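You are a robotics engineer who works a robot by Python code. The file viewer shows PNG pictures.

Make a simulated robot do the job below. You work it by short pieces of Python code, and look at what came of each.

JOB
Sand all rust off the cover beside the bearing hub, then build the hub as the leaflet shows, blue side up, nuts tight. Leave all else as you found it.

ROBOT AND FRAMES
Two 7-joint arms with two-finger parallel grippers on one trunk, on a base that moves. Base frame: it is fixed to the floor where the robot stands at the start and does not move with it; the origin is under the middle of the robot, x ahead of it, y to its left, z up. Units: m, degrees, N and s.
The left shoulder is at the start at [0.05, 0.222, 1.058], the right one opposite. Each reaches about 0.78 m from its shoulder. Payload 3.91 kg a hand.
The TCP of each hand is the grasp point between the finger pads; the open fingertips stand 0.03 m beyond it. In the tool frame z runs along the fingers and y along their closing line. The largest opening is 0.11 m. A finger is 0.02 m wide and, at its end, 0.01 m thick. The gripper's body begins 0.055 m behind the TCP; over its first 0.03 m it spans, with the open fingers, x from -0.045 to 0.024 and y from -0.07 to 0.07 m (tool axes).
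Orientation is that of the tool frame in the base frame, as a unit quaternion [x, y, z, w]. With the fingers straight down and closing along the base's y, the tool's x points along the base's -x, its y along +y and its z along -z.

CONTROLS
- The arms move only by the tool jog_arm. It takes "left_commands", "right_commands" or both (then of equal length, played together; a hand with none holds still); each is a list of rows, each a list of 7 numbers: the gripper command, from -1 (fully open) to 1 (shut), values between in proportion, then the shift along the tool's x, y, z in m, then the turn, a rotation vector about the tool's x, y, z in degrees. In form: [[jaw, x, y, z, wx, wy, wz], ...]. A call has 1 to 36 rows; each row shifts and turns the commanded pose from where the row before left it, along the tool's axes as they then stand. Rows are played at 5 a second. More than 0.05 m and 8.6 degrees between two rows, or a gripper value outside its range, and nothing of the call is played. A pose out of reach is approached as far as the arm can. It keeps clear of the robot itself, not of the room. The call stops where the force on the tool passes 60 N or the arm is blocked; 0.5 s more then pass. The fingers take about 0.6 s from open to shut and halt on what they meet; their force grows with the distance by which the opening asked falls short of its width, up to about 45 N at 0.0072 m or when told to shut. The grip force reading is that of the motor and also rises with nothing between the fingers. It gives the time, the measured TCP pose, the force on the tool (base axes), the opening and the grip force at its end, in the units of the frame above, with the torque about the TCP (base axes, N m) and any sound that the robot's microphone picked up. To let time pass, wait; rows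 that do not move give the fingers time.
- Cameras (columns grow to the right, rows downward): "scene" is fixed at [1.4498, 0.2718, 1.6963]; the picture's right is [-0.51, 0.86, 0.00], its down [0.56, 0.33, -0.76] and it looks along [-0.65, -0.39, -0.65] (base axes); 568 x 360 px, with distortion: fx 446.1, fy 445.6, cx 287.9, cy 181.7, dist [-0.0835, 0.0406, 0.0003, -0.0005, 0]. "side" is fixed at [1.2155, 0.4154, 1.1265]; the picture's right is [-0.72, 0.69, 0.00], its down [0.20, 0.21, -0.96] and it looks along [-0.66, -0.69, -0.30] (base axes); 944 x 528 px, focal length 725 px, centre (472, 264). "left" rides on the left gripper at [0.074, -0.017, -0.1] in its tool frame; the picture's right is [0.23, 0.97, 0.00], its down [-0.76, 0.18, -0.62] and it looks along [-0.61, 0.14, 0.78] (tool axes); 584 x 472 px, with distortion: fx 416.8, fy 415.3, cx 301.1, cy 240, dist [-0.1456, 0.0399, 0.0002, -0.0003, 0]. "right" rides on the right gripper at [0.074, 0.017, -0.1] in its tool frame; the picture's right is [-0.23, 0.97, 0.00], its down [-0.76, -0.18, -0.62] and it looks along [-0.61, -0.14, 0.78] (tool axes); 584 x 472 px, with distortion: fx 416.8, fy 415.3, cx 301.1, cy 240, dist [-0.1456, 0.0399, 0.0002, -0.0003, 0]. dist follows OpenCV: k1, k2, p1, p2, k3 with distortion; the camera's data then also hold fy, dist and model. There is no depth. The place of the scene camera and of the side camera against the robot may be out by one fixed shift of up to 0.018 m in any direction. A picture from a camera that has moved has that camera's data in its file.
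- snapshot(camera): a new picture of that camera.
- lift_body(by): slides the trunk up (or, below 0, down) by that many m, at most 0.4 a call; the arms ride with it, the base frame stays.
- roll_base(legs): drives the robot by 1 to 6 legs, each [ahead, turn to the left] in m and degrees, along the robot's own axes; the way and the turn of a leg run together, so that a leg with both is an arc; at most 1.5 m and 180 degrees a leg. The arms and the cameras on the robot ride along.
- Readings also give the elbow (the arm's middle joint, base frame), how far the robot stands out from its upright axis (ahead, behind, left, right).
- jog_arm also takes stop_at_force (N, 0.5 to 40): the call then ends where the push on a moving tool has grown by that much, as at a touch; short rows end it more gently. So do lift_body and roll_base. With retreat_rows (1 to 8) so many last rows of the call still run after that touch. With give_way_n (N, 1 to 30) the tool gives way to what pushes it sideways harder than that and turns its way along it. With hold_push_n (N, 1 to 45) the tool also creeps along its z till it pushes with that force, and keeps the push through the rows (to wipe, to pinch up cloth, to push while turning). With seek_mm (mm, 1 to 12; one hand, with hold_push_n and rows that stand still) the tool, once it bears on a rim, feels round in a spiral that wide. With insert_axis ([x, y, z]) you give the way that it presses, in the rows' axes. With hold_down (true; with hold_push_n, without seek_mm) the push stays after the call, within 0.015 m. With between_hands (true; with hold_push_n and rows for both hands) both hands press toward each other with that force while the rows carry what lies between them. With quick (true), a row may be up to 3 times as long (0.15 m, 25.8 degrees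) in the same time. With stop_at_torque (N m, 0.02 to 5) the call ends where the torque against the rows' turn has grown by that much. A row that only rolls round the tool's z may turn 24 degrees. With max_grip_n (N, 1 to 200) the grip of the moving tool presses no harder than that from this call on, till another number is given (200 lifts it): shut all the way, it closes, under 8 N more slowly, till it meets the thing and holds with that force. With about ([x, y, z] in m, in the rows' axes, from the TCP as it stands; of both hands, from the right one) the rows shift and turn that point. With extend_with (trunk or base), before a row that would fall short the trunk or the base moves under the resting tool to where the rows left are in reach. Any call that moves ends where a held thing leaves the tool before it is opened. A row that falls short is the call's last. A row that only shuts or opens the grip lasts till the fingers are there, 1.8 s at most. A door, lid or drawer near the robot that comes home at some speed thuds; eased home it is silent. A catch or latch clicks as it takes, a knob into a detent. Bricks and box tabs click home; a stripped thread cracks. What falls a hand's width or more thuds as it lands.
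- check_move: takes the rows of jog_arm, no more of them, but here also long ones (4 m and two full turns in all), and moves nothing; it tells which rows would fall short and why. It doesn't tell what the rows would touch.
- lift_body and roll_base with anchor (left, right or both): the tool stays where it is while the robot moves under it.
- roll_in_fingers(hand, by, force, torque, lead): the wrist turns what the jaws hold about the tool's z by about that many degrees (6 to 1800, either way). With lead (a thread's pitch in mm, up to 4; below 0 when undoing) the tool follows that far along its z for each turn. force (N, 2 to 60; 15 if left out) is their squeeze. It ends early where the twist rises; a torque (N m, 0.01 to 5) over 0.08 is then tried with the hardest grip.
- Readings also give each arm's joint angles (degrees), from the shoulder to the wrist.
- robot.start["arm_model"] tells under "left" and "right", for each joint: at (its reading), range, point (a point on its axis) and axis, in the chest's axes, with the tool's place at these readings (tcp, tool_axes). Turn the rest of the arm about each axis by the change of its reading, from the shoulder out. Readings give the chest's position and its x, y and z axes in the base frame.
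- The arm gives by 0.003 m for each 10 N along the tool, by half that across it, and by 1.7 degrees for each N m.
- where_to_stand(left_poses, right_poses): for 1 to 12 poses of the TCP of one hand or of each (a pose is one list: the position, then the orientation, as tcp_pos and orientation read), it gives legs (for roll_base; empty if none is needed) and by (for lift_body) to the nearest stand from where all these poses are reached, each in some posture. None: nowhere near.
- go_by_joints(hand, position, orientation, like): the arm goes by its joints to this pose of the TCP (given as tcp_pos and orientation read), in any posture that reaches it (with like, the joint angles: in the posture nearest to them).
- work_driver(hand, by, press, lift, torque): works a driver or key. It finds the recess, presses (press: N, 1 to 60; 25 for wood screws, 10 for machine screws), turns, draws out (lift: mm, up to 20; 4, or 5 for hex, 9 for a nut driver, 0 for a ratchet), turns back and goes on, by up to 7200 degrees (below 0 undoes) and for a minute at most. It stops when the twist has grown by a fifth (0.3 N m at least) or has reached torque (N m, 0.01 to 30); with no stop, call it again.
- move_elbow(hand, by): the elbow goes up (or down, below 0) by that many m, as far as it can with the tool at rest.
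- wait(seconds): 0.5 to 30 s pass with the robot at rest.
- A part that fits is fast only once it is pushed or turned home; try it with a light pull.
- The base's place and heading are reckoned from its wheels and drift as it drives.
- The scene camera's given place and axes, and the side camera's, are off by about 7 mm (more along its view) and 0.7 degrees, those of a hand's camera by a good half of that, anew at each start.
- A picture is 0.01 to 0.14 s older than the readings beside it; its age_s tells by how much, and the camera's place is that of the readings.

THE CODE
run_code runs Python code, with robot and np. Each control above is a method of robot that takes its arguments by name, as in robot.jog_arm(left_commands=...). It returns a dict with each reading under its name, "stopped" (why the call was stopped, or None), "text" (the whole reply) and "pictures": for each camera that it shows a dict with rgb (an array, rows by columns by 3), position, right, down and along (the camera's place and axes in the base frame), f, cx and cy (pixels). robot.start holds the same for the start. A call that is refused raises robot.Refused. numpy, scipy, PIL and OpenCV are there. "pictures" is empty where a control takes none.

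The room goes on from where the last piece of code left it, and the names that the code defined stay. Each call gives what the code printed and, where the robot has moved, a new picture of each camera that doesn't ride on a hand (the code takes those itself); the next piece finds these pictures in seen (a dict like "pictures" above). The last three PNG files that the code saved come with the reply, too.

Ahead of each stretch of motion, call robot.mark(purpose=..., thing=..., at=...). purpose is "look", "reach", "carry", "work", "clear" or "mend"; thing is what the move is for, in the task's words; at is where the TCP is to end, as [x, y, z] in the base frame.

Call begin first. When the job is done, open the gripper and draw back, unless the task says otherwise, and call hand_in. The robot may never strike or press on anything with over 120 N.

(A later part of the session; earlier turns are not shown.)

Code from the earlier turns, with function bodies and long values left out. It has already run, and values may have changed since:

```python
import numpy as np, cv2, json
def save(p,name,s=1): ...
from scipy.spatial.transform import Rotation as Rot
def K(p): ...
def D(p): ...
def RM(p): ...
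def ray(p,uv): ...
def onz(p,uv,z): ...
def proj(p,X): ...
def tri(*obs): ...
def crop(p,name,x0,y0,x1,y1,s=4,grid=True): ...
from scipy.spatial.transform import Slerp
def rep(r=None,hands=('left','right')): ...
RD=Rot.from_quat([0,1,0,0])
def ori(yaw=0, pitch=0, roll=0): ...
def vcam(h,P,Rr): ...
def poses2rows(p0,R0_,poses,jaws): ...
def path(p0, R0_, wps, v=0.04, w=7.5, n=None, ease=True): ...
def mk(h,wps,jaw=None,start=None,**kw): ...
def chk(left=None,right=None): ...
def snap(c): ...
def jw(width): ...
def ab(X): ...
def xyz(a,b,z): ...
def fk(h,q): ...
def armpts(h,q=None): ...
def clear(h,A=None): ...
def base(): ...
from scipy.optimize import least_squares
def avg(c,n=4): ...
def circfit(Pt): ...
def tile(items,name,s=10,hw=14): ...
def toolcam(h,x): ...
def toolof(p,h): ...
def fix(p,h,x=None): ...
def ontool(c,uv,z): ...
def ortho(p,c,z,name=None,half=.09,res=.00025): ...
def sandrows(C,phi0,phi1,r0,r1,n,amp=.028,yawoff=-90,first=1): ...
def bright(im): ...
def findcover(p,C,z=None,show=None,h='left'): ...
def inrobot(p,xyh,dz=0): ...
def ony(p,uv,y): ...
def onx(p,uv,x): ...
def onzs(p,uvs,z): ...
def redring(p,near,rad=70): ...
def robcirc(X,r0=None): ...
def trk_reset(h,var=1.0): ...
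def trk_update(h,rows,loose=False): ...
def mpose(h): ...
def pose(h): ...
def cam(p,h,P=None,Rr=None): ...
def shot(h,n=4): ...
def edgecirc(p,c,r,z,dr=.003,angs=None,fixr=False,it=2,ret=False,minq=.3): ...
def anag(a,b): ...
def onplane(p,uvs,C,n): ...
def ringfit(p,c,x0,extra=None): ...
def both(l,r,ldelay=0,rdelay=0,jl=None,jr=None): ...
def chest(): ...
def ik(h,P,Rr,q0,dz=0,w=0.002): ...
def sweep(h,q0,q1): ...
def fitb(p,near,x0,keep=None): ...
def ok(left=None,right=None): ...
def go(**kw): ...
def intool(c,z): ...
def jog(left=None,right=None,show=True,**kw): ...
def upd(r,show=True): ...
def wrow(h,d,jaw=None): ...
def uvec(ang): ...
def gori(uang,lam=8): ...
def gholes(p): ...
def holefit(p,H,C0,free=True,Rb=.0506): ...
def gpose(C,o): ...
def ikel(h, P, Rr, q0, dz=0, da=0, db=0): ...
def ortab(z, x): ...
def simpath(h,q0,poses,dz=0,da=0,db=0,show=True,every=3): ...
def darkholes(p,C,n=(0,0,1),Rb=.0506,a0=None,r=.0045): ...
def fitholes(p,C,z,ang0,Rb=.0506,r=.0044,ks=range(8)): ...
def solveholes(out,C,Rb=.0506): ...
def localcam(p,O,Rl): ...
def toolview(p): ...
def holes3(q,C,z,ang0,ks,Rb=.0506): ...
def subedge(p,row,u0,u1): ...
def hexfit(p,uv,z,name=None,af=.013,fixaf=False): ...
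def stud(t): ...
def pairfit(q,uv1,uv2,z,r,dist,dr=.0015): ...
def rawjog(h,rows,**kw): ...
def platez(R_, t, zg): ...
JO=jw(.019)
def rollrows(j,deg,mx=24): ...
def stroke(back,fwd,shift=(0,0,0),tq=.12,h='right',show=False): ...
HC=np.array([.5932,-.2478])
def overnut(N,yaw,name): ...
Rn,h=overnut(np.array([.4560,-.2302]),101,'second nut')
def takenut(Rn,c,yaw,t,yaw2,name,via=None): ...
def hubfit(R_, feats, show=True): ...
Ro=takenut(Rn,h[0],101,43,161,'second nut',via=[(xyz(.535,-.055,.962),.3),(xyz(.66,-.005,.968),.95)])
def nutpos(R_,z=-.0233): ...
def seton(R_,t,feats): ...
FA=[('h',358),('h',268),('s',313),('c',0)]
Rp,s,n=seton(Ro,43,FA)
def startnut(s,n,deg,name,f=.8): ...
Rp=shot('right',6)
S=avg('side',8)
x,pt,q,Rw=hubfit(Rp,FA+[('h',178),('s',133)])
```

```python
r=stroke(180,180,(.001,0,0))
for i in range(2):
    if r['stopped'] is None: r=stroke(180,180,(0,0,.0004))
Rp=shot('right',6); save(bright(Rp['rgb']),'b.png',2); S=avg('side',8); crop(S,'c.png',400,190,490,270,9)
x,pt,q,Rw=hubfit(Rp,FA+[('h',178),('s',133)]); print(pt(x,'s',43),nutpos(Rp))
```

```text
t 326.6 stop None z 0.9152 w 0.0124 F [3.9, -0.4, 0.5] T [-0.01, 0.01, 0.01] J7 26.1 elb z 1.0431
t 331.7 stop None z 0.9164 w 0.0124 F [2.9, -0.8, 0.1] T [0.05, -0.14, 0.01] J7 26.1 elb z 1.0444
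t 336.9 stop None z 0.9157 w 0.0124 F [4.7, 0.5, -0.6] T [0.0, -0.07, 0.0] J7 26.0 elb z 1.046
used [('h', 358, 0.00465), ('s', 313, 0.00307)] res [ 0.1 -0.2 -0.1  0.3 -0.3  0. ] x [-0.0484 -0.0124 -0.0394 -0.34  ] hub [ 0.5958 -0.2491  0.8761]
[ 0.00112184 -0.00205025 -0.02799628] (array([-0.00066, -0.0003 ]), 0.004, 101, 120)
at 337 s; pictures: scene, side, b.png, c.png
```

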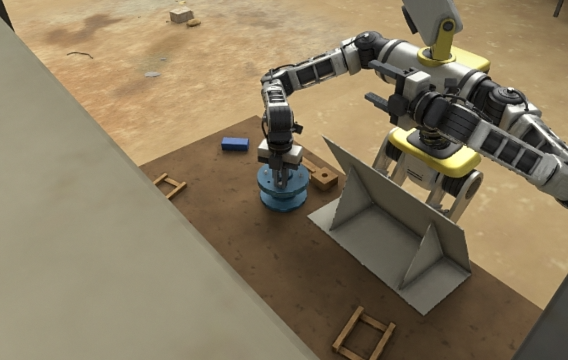

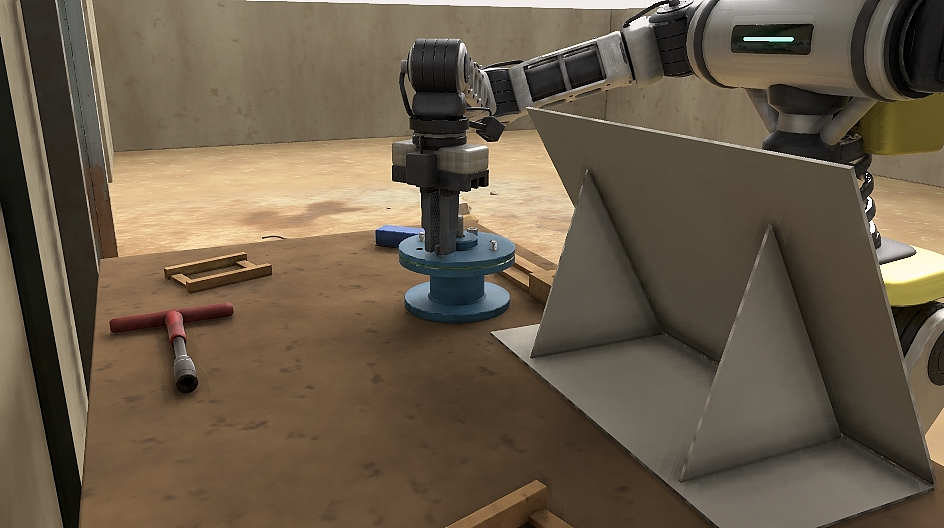

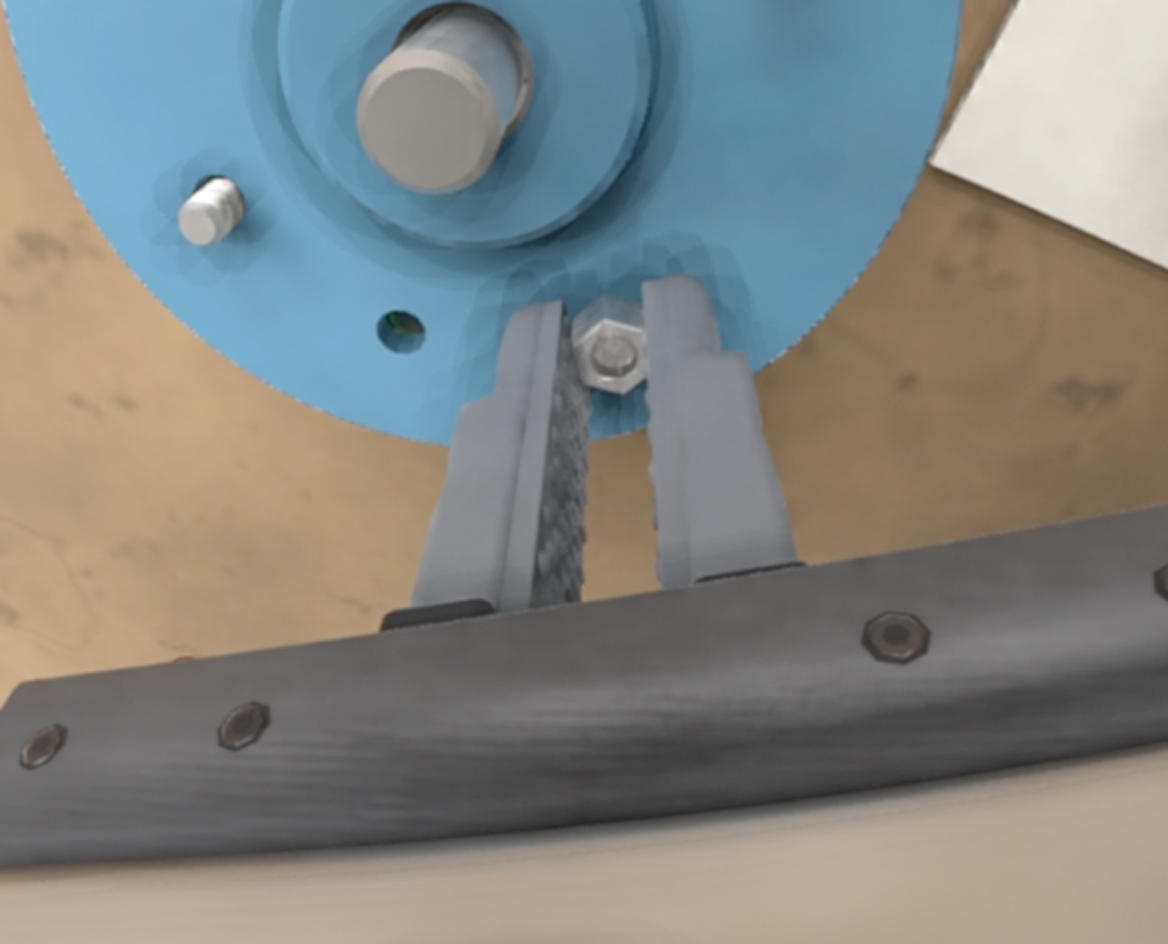

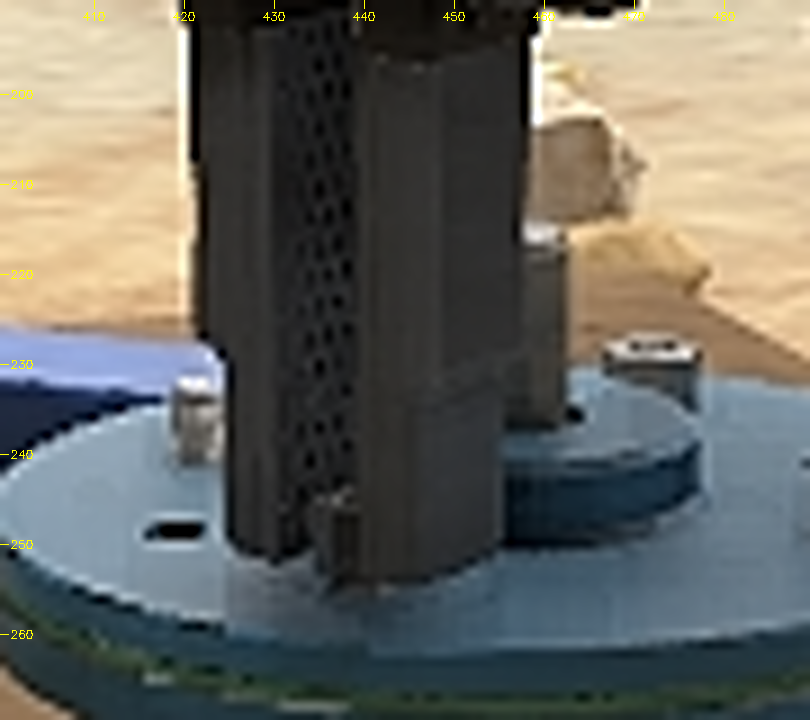

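```python
r=stroke(180,180,(-.0003,0,.0005))
for i in range(6):
    if r['stopped'] is None: r=stroke(180,180,(0,0,.0005))
Rp=shot('right',6); save(bright(Rp['rgb']),'b.png',2); S=avg('side',8); crop(S,'c.png',400,190,490,270,9)
print(np.degrees(np.arctan2(*(pose('right')[1]*RD.inv()).apply([1,0,0])[1::-1])))
```

```text
t 342.1 stop None z 0.9163 w 0.0124 F [2.3, 0.3, -0.4] T [0.07, -0.1, 0.03] J7 25.7 elb z 1.0474
t 347.2 stop None z 0.9128 w 0.0124 F [2.0, 1.2, -0.9] T [0.0, -0.05, 0.03] J7 25.5 elb z 1.0445
t 352.0 stop None z 0.9123 w 0.0124 F [1.9, 1.5, 1.1] T [0.1, -0.12, -0.01] J7 25.6 elb z 1.0435
t 357.1 stop None z 0.9123 w 0.0124 F [2.9, 0.2, -0.2] T [-0.01, -0.03, 0.04] J7 25.9 elb z 1.0415
STOP: stopped in row 15 (right hand): the torque grew by the amount asked; the commanded pose is now the measured one
t 361.6 stop stopped in row 15 (right hand): the torque grew by the amount asked; the commanded pose is now the measured one z 0.9122 w 0.0126 F [-0.2, 0.0, -0.6] T [0.06, -0.02, 0.0] J7 -74.2 elb z 1.0652
111.7616297682718
at 362 s; pictures: scene, side, b.png, c.png
```

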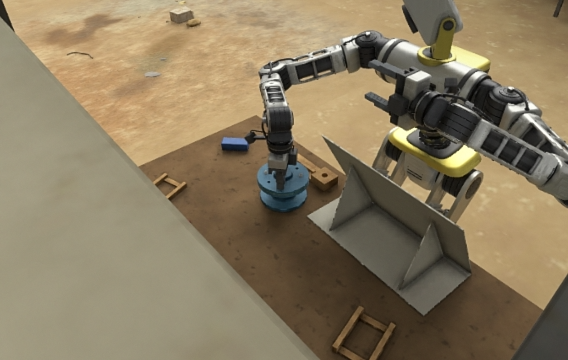

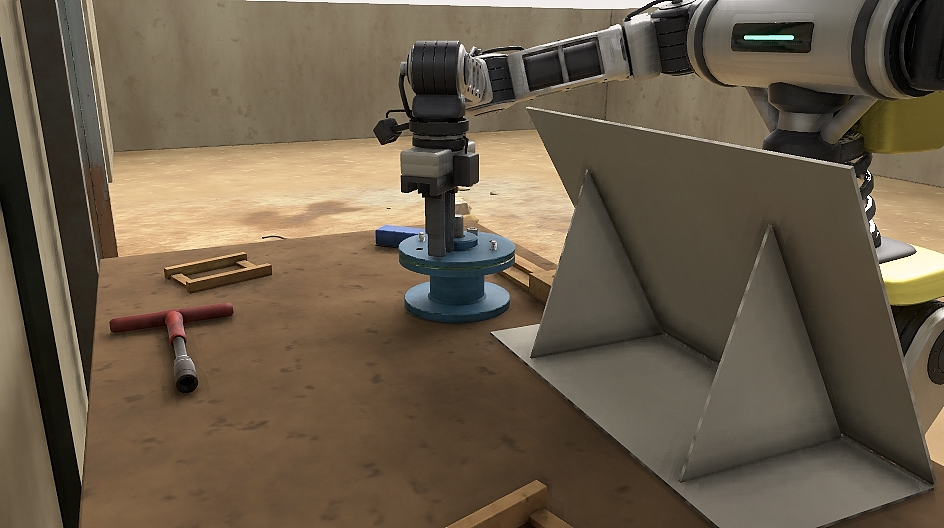

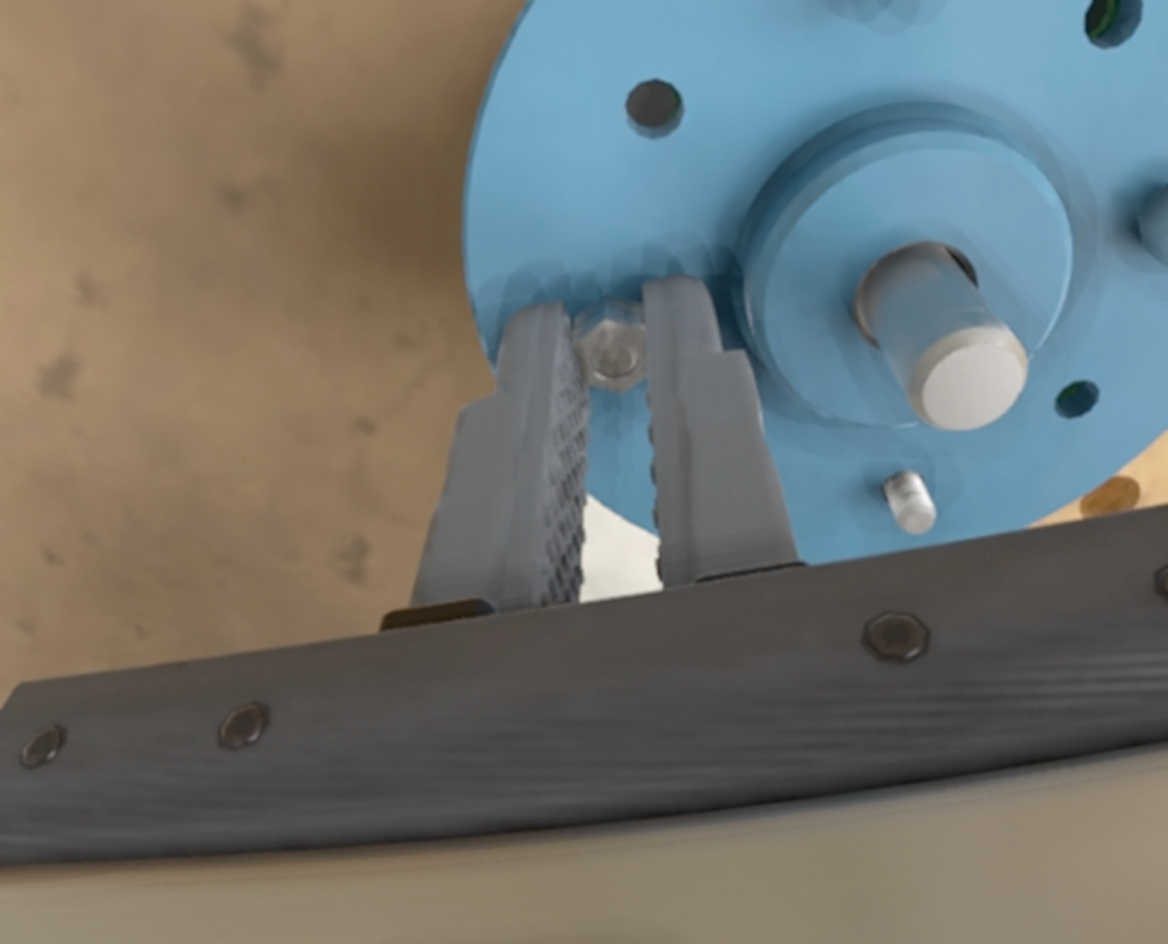

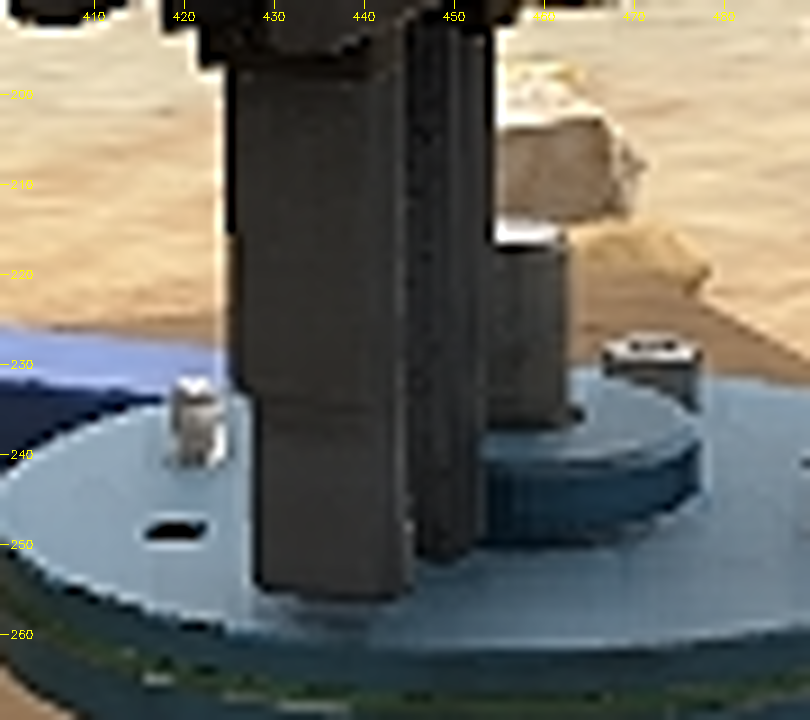

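```python
def overnut(N,yaw,name,zt=.962):
    P,Rr=pose('right'); O=ori(yaw)
    robot.mark(purpose='reach',thing=name,at=[float(N[0]),float(N[1]),.8515])
    rows=[[JO,0,0,0,0,0,0]]+mk('right',[(P+[0,0,.028],Rr),(np.r_[N*.12+.88*P[:2],zt],Rr),(np.r_[N*.85+.15*P[:2],.945],O),(np.r_[N,.868],O)],jaw=JO,v=.028,w=8)
    for x in rows[4:]: x[0]=jw(.024)
    r=go(right=rows); Rn=shot('right',6); h=hexfit(Rn,proj(Rn,[*N,.828])[0],.828,'a.png'); print(h,'offset',(h[0]-pose('right')[0][:2]).round(4)); save(bright(Rn['rgb']),'b.png',1)
    return Rn,h
Rn,h=overnut(np.array([.4278,-.3092]),101,'third nut',.966)
```

```text
t 365.0 stopped: None
  right [0.4296, -0.31, 0.8678] [0.773, -0.635, -0.001, -0.002] F [-0.7, 0.6, 0.3] T [-0.01, -0.03, 0.0] w 0.0237 g 0.1 J [58.4, 79.0, -75.5, 133.4, 74.5, -81.9, -66.2] elb [0.1825, -0.4591, 1.1029]
  extra {"right joints allow a turn about the tool's z of": [240.0, -100.0], 'stops so far': 1}
  trk right [ 0.4288 -0.3096  0.8679] [-1.011e+02 -1.200e-01  5.000e-02]
(array([ 0.4276, -0.3093]), np.float64(10.5), np.float64(0.0131), 62) offset [-0.0012  0.0003]
at 365 s; pictures: scene, side, a.png, b.png
```

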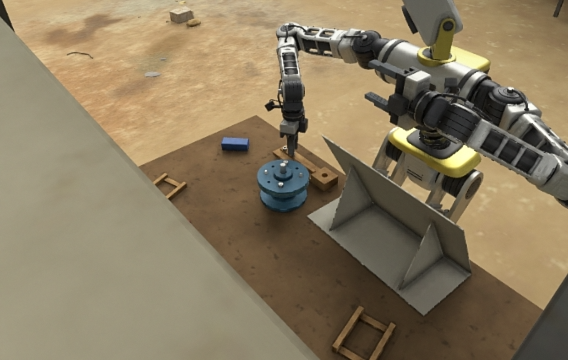

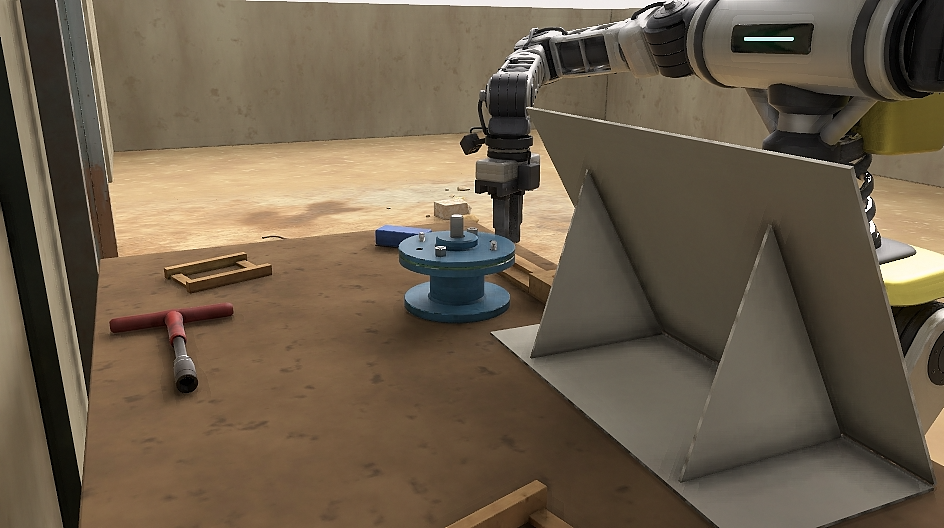

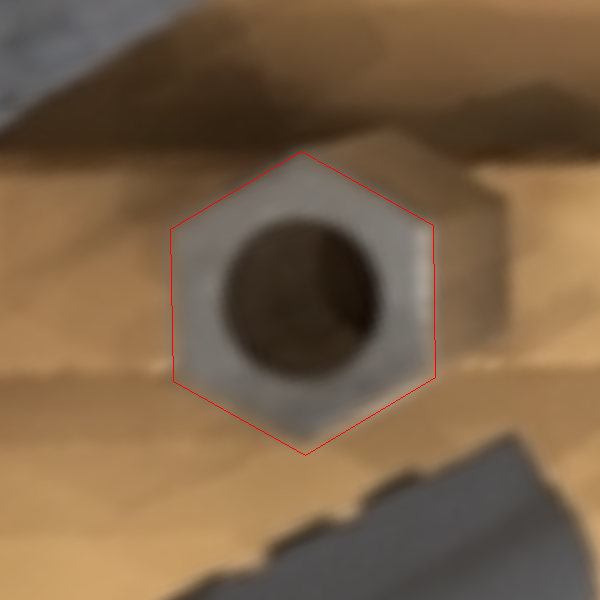

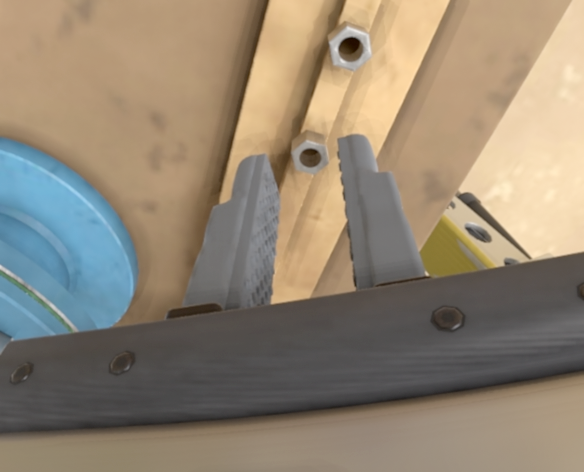

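```python
N0=hexfit(Rn,(349.5,47.5),.828); print(N0)
Ro=takenut(Rn,h[0],101,313,113,'third nut',via=[(xyz(.535,-.135,.94),.3),(xyz(.65,-.08,.945),.95)])
save(bright(Ro['rgb']),'a.png',2)
FB=[('h',358),('h',268),('c',0),('h',178)]
x,pt,q,Rw=hubfit(Ro,FB); print(pt(x,'s',313),nutpos(Ro))
```

```text
(array([ 0.414 , -0.3483]), np.float64(10.9), np.float64(0.0125), 77)
nut (array([ 0.42783, -0.30926]), 0.004, 120, 120)
w 0.0126 17.0
t 369.6 stopped: None
  right [0.6115, -0.2944, 0.9362] [0.833, -0.553, 0.0, 0.001] F [-0.1, 0.4, -0.4] T [-0.04, 0.02, 0.01] w 0.0125 g 16.8 J [75.0, 44.9, -71.8, 98.1, 80.5, -98.8, -82.0] elb [0.3556, -0.4224, 1.0859]
  extra {"right joints allow a turn about the tool's z of": [260.0, -90.0], 'stops so far': 1}
  trk right [ 0.6123 -0.2945  0.9354] [-1.1296e+02  2.0000e-02 -3.0000e-02]
used [('h', 358, 0.00453), ('h', 268, 0.00452), ('h', 178, 0.00443)] res [-0.1  0.2  0.2  0.  -0.1 -0.3 -0.3  0. ] x [ 0.0493 -0.0012 -0.0565 -0.3301] hub [ 0.5941 -0.2487  0.8789]
[-0.0013353  -0.00057168 -0.04512627] (array([-0.00206,  0.00032]), 0.004, 80, 120)
at 370 s; pictures: scene, side, a.png
```

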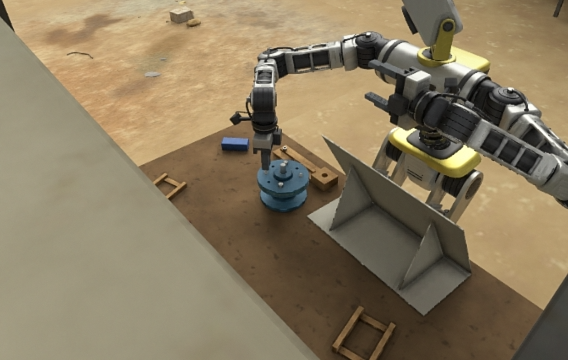

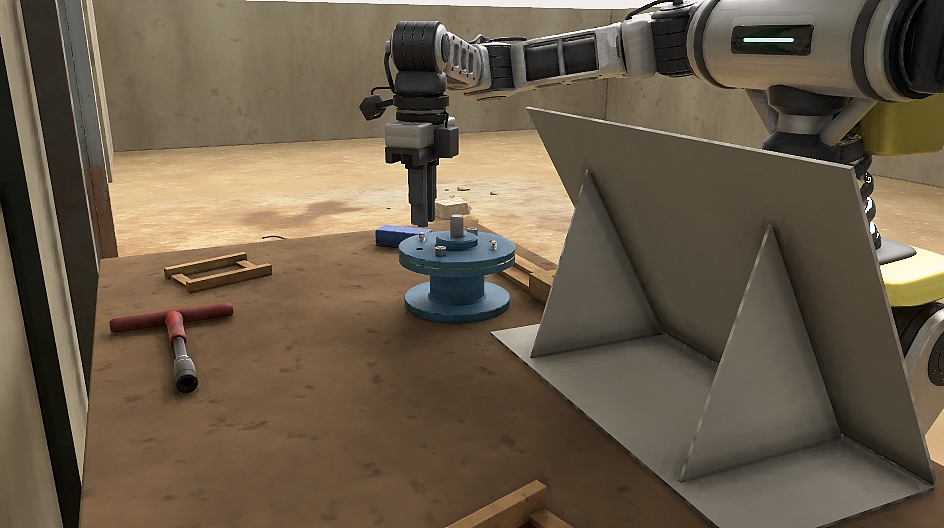

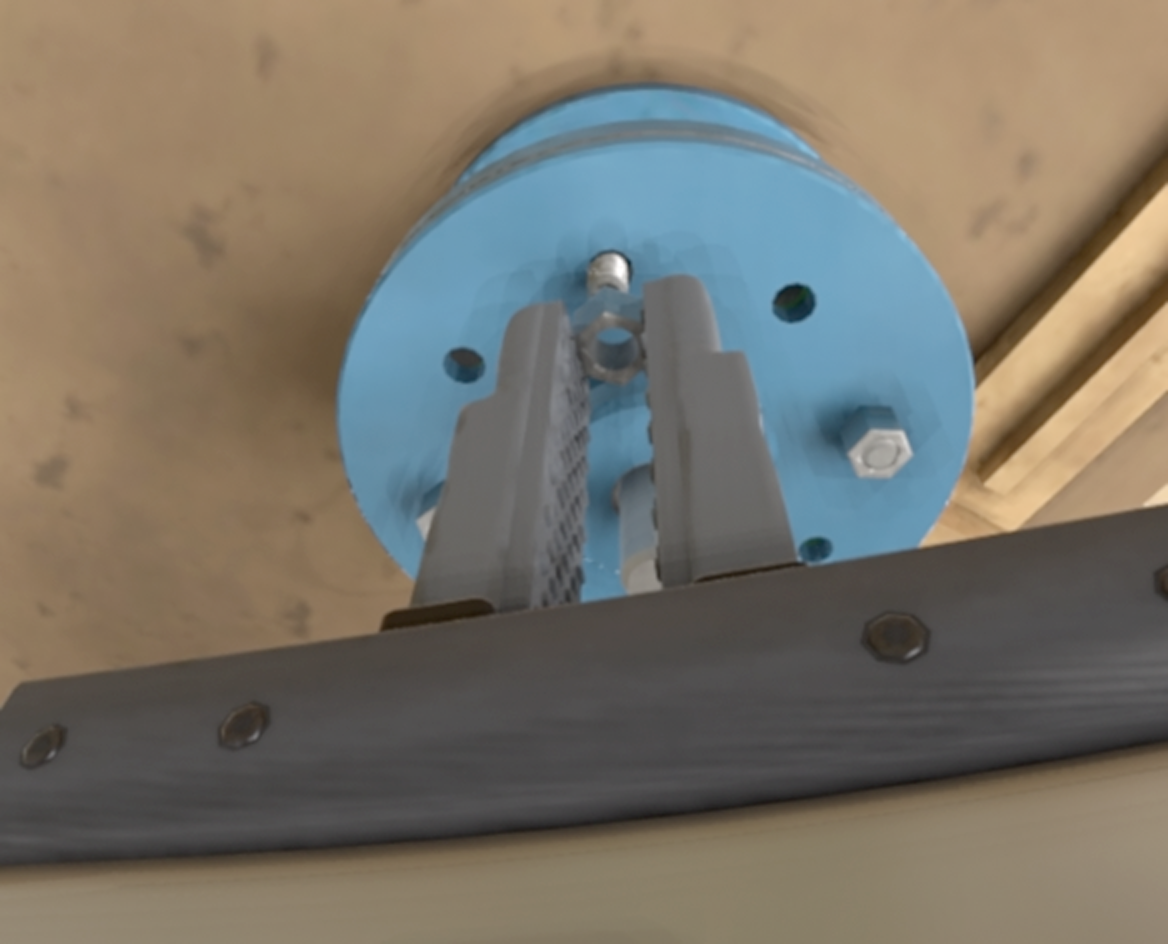

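```python
Rp,s,n=seton(Ro,313,FB)
if np.linalg.norm(s[:2]-n[0])<.0013:
    r=startnut(s,n,230,'third nut')
    Rp=shot('right',6); save(bright(Rp['rgb']),'a.png',2); S=avg('side',8); crop(S,'c.png',400,190,490,270,9)
    x,pt,q,Rw=hubfit(Rp,FB); print(pt(x,'s',313),nutpos(Rp))
```

```text
stud [-0.0013 -0.0006 -0.0451] nut (array([-0.00206,  0.00032]), 0.004, 80, 120) d [ 0.0007 -0.0009]
t 371.6 stopped: stopped in row 8 (right hand): the force on the tool changed by as much as was asked; the commanded pose now lies on the row's line, as far along as the tool got
  right [0.6139, -0.2933, 0.9207] [0.833, -0.553, 0.0, 0.001] F [0.3, -0.8, 0.1] T [-0.06, -0.01, 0.0] w 0.0125 g 16.3 J [73.5, 44.8, -72.5, 97.5, 79.1, -97.2, -82.4] elb [0.3568, -0.4205, 1.0787]
  extra {"right joints allow a turn about the tool's z of": [260.0, -90.0], 'stops so far': 1, 'stopped in row 8 (right hand)': "the force on the tool changed by as much as was asked; the commanded pose now lies on the row's line, as far along as the tool got"}
  trk right [ 0.6131 -0.293   0.9207] [-1.1293e+02  3.0000e-02 -4.0000e-02]
used [('h', 358, 0.00452), ('h', 268, 0.00454)] res [ 0.   0.1 -0.  -0.1 -0.3  0. ] x [ 5.030e-02 -2.000e-04 -4.190e-02 -2.747e-01] hub [ 0.5936 -0.2466  0.8788]
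stud [-0.0003  0.0003 -0.0305] nut (array([-2.22e-03,  1.00e-05]), 0.004, 90, 120) d [0.0019 0.0003]
at 372 s; pictures: scene, side, b.png
```

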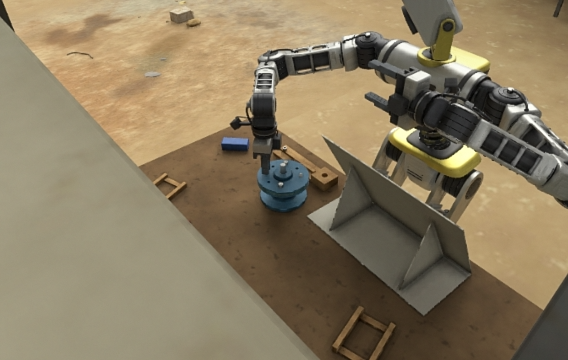

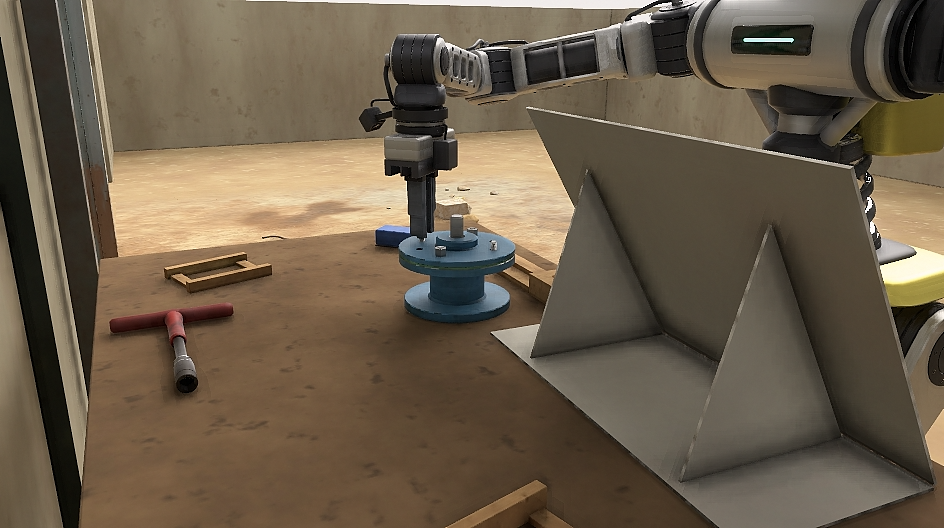

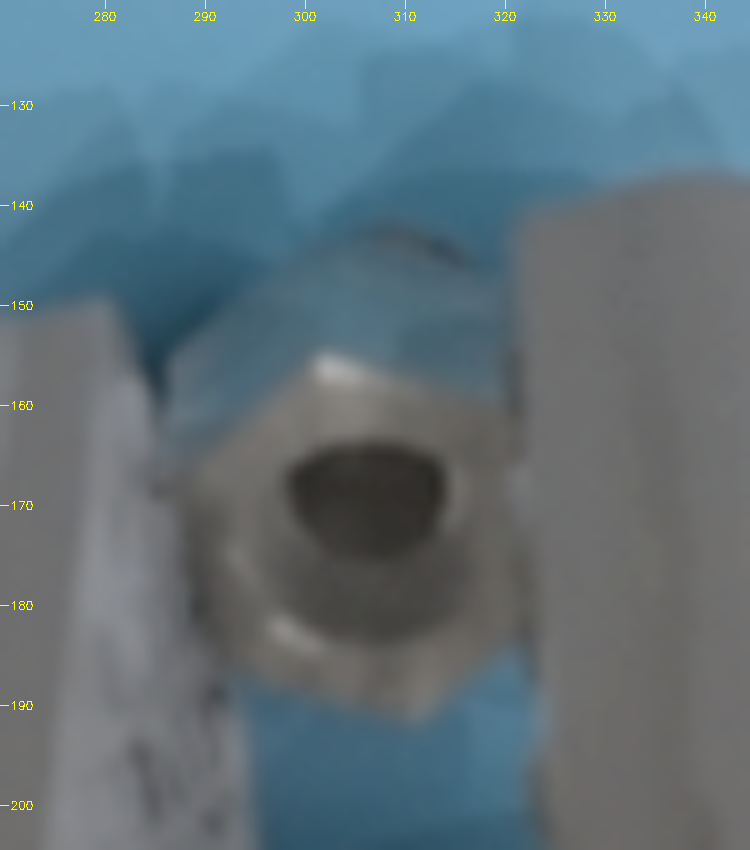

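```python
n=(np.array([-.0013,0]),); r=startnut(np.array([-.001,0]),n,230,'third nut')
print('z',r['right_tcp_pos'][2])
if r['stopped'] is None and r['right_tcp_pos'][2]<.9215:
    r=stroke(300,300,(.0008,0,0))
    r=stroke(300,300,(0,0,.0008)) if r['stopped'] is None else r
Rp=shot('right',6); save(bright(Rp['rgb']),'a.png',2); S=avg('side',8); crop(S,'c.png',400,190,490,270,9)
x,pt,q,Rw=hubfit(Rp,FB); print(pt(x,'s',313),nutpos(Rp))
```

```text
t 374.8 stopped: None
  left [0.6322, 0.0109, 1.2607] [-0.128, -0.694, 0.696, 0.128] F [1.4, 0.5, -0.4] T [0.02, 0.0, 0.0] w 0.0639 g 0.0 J [88.9, 60.7, -63.8, 112.6, -17.8, 43.0, -144.5] elb [0.6044, 0.4343, 1.143]
  right [0.6129, -0.2946, 0.9202] [0.852, 0.523, 0.0, 0.0] F [-0.6, -1.5, 3.6] T [-0.01, -0.02, -0.02] w 0.0126 g 16.5 J [57.9, 38.5, -50.0, 97.3, 66.4, -110.0, 143.1] elb [0.3588, -0.3989, 1.0183]
  extra {"right joints allow a turn about the tool's z of": [30.0, -320.0], 'stops so far': 1}
z 0.9202
t 382.3 stop None z 0.916 w 0.0125 F [-1.3, 1.4, 0.2] T [-0.04, -0.01, 0.0] J7 145.1 elb z 1.0345
t 389.4 stop None z 0.9159 w 0.0125 F [2.3, -1.6, 1.0] T [-0.01, -0.01, 0.01] J7 145.7 elb z 1.044
used [('h', 358, 0.00459), ('c', 0, 0.00703), ('h', 178, 0.00451)] res [-0.1 -0.2  0.1  0.3  0.  -0.1 -0.5 -0. ] x [-0.0319 -0.0391 -0.038  -0.4923] hub [ 0.5933 -0.2484  0.8777]
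[ 0.00085866 -0.00054477 -0.02659225] (array([-6.7e-04, -9.0e-05]), 0.004, 87, 120)
at 389 s; pictures: scene, side, a.png, c.png
```

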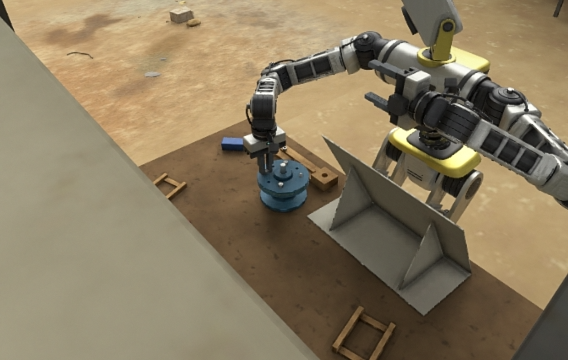

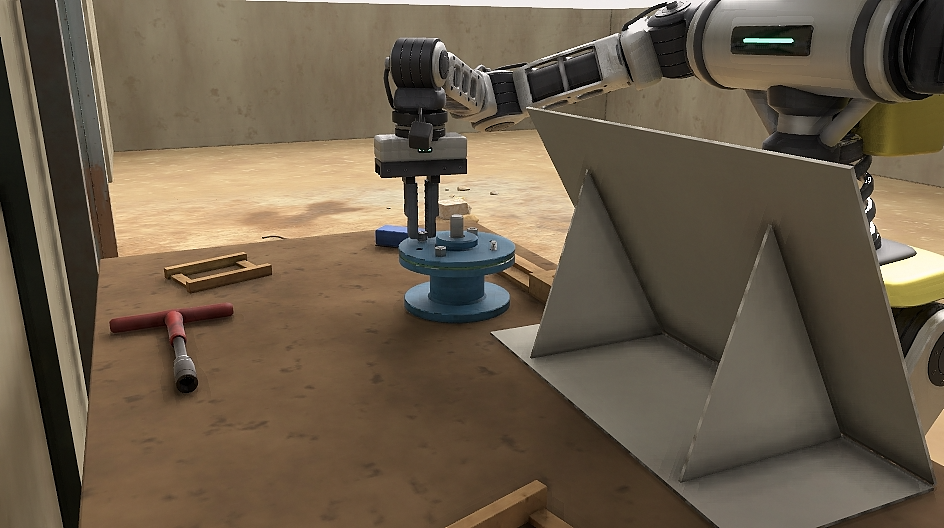

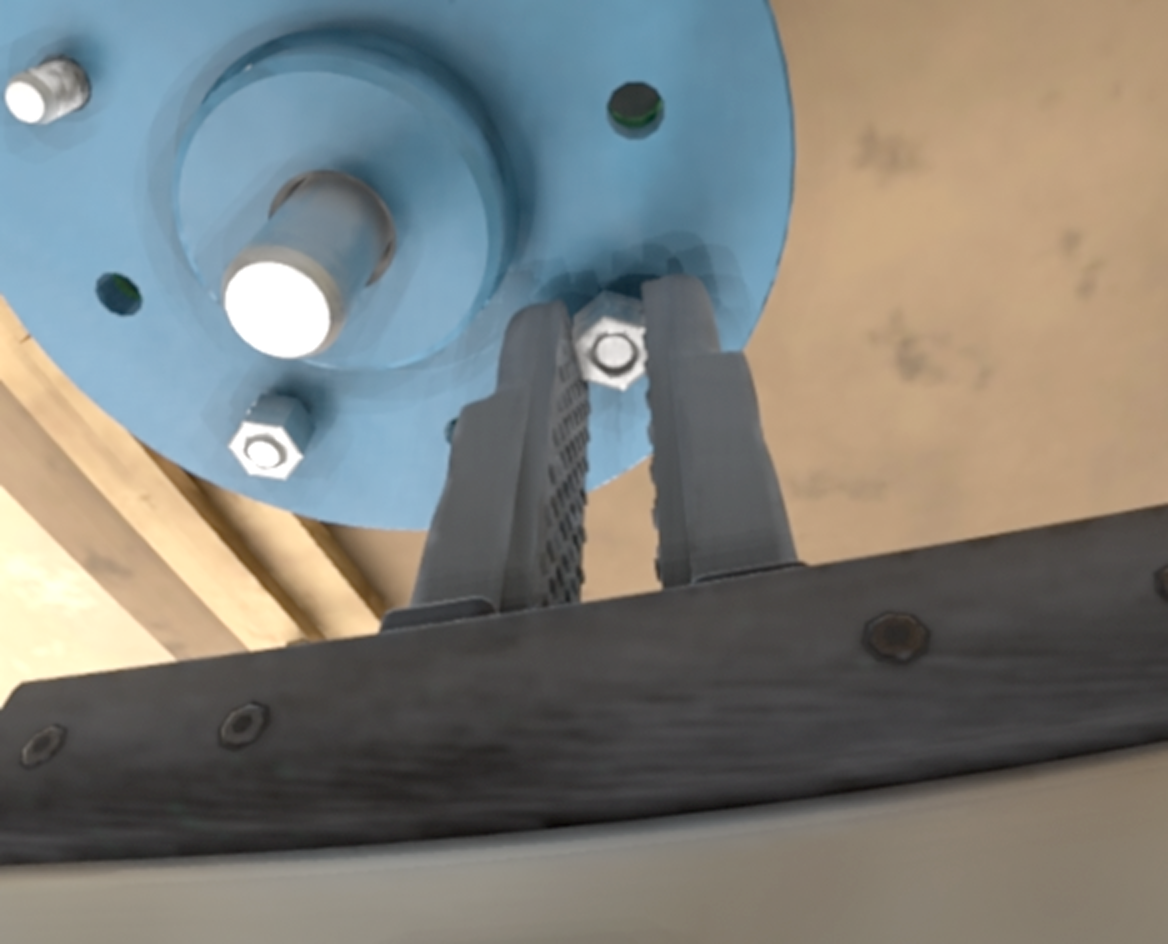

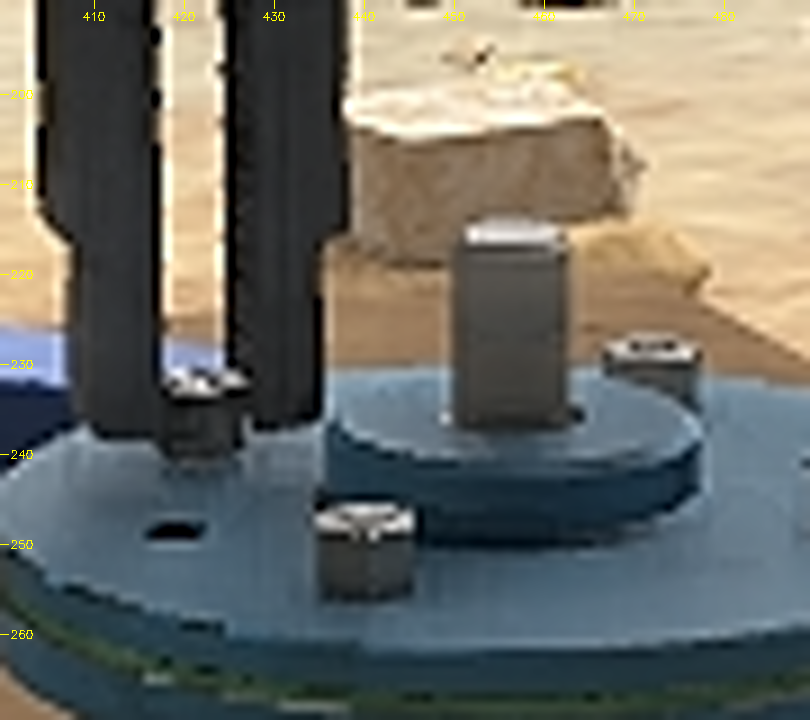

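```python
r=stroke(300,300,(0,0,.0013))
for i in range(3):
    if r['stopped'] is None: r=stroke(300,300,(0,0,.001))
yw=np.degrees(np.arctan2(*(pose('right')[1]*RD.inv()).apply([1,0,0])[1::-1])); print('yaw',yw)
Rp=shot('right',6); save(bright(Rp['rgb']),'a.png',2)
```

```text
t 396.3 stop None z 0.9134 w 0.0125 F [2.4, -2.4, 0.4] T [-0.06, -0.04, 0.04] J7 145.6 elb z 1.0385
t 403.2 stop None z 0.9126 w 0.0125 F [3.6, -3.6, 0.5] T [0.02, -0.01, 0.01] J7 145.8 elb z 1.0421
STOP: stopped in row 18 (right hand): the torque grew by the amount asked; the commanded pose is now the measured one
t 407.8 stop stopped in row 18 (right hand): the torque grew by the amount asked; the commanded pose is now the measured one z 0.9136 w 0.0127 F [0.5, -1.4, 1.4] T [-0.06, 0.0, 0.05] J7 -130.5 elb z 1.0846
yaw 160.9999601442224
at 408 s; pictures: scene, side, a.png
```

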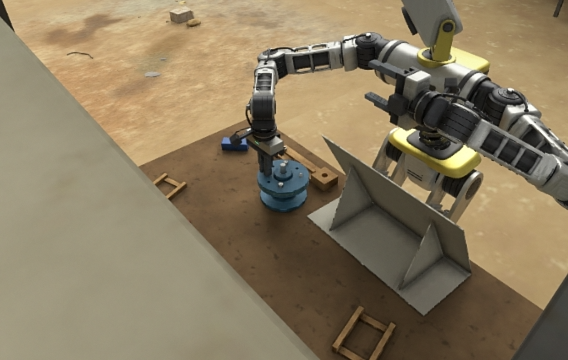

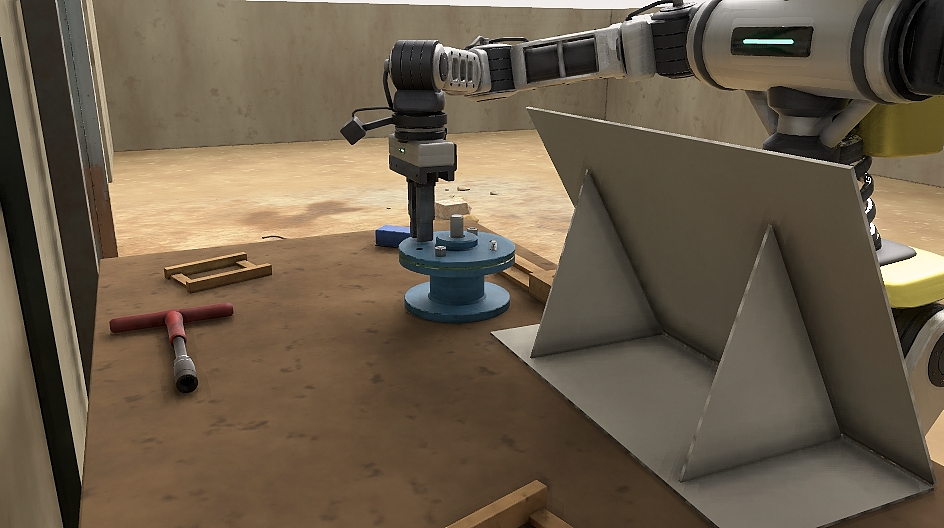

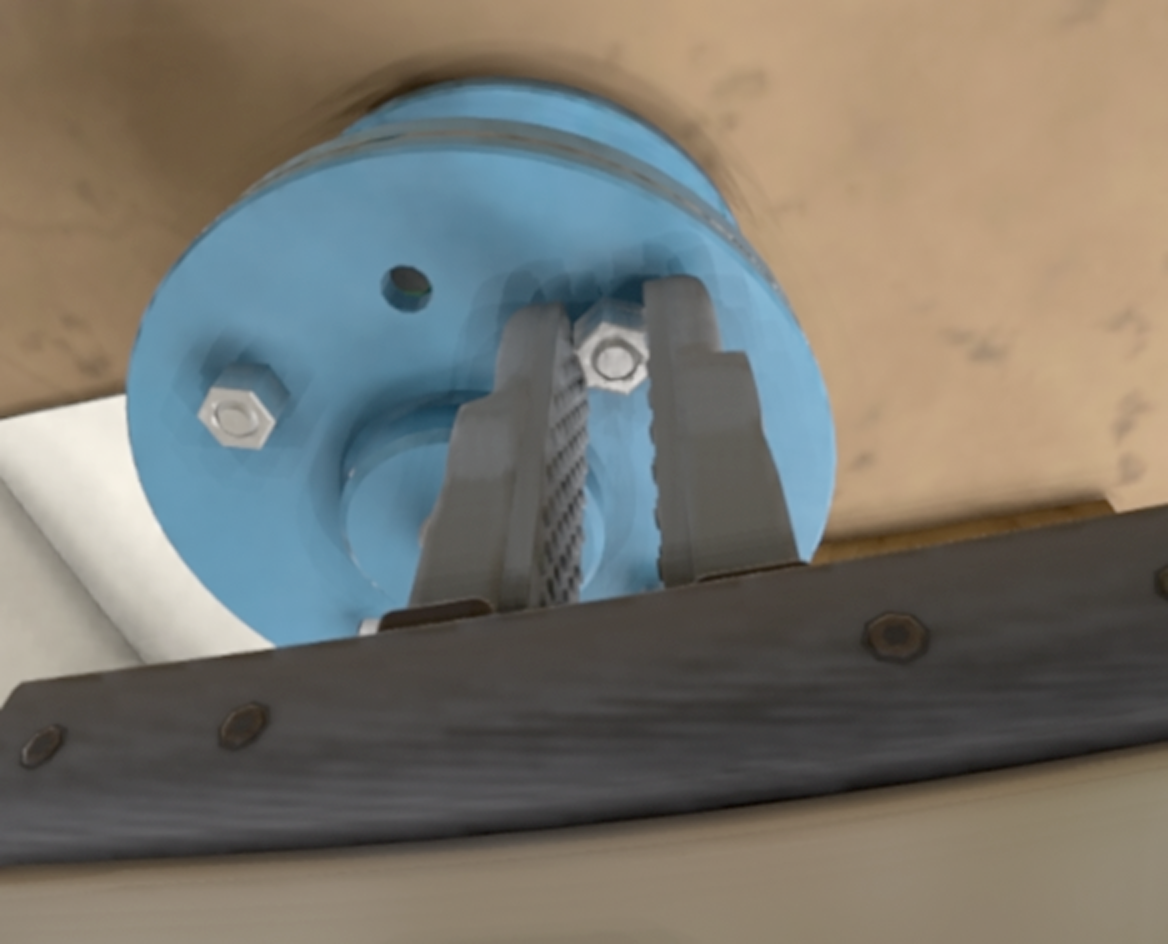

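```python
Rn,h=overnut(np.array([.4138,-.3486]),101,'fourth nut',.945)
```

```text
t 411.5 stopped: None
  right [0.4135, -0.3501, 0.8684] [0.77, -0.638, -0.001, -0.001] F [-0.3, 0.0, -0.4] T [0.04, 0.0, -0.01] w 0.0237 g 0.1 J [59.5, 86.4, -77.0, 130.6, 77.4, -78.1, -75.2] elb [0.1508, -0.4525, 1.1214]
  extra {"right joints allow a turn about the tool's z of": [240.0, -90.0], 'stops so far': 1}
  trk right [ 0.4136 -0.3494  0.8682] [-1.0085e+02 -8.0000e-02  1.0000e-02]
(array([ 0.4135, -0.3495]), np.float64(11.4), np.float64(0.0123), 50) offset [-0.0001 -0.0001]
at 411 s; pictures: scene, side, a.png, b.png
```

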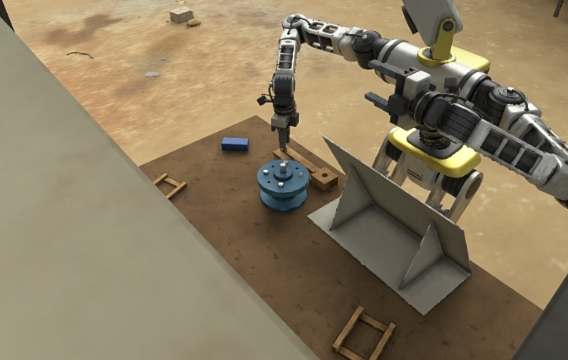

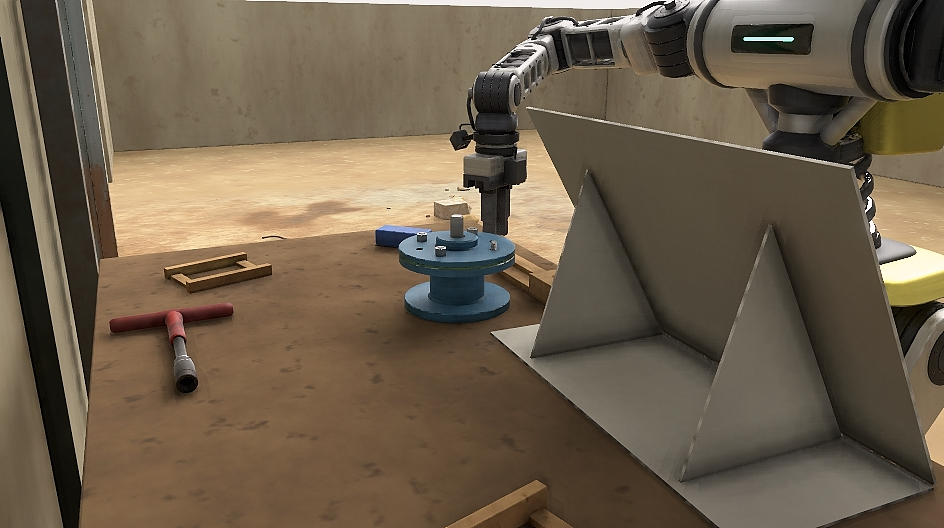

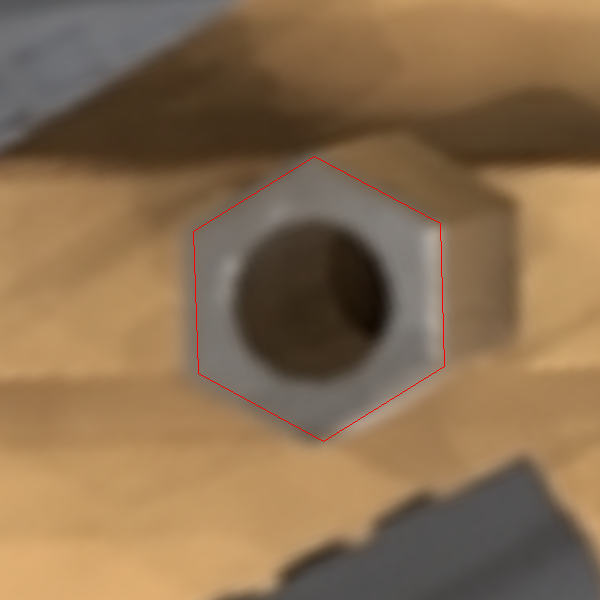

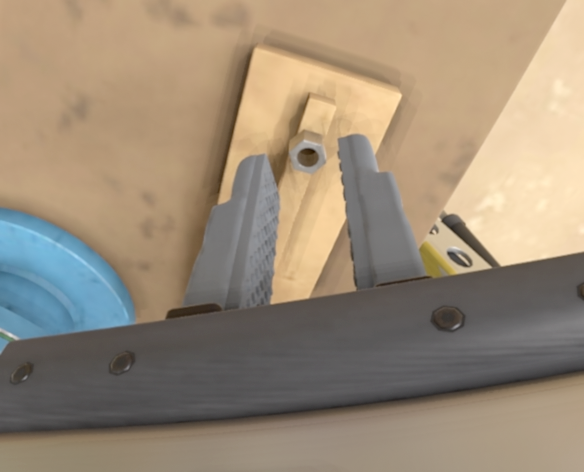

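```python
Ro=takenut(Rn,h[0],101,133,113,'fourth nut',via=[(xyz(.52,-.16,.94),.2),(xyz(.595,-.015,.943),.95)])
save(bright(Ro['rgb']),'a.png',2); crop(avg('scene',4),'c.png',250,80,370,200,7); print(clear('right'))
FC=[('h',178),('c',0),('s',43),('s',223),('h',358)]
x,pt,q,Rw=hubfit(Ro,FC); print(pt(x,'s',133),nutpos(Ro))
for z in(x[2],.8786-Ro['P'][2]): print(z,edgecirc(q,pt(x,'s',133),.00455,z,dr=.0015,angs=np.arange(95,245,4.),fixr=True,it=3))
Ll=shot('left',4); crop(Ll,'b.png',430,30,584,260,4)
```

```text
nut (array([ 0.41355, -0.34911]), 0.00398, 120, 120)
w 0.0121 16.1
t 417.1 stopped: None
  right [0.574, -0.2002, 0.9343] [0.834, -0.552, 0.001, 0.003] F [0.0, 0.5, 0.0] T [-0.01, 0.0, -0.01] w 0.012 g 17.6 J [77.1, 39.9, -76.5, 112.7, 82.7, -98.7, -61.6] elb [0.3816, -0.4106, 1.0854]
  extra {"right joints allow a turn about the tool's z of": [230.0, -110.0], 'stops so far': 1}
  trk right [ 0.5738 -0.2008  0.9348] [-1.13e+02  8.00e-02 -6.00e-02]
[0.324, 0.087, 0.058]
used [('h', 178, 0.00457), ('s', 43, 0.00323)] res [-0.  0.  0. -0.  0.  0.] x [-0.0506 -0.     -0.0557  0.0413] hub [ 0.5936 -0.2475  0.8791]
[-3.12965810e-05 -3.43030929e-04 -4.43340411e-02] (array([-0.00188, -0.00027]), 0.004, 99, 120)
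-0.05573404106305376 (array([-0.00014, -0.0007 ]), 0.00455, 36, 38)
-0.05615583493773535 (array([ 3.0e-05, -7.3e-04]), 0.00455, 36, 38)
at 417 s; pictures: scene, side, a.png, c.png, b.png
```

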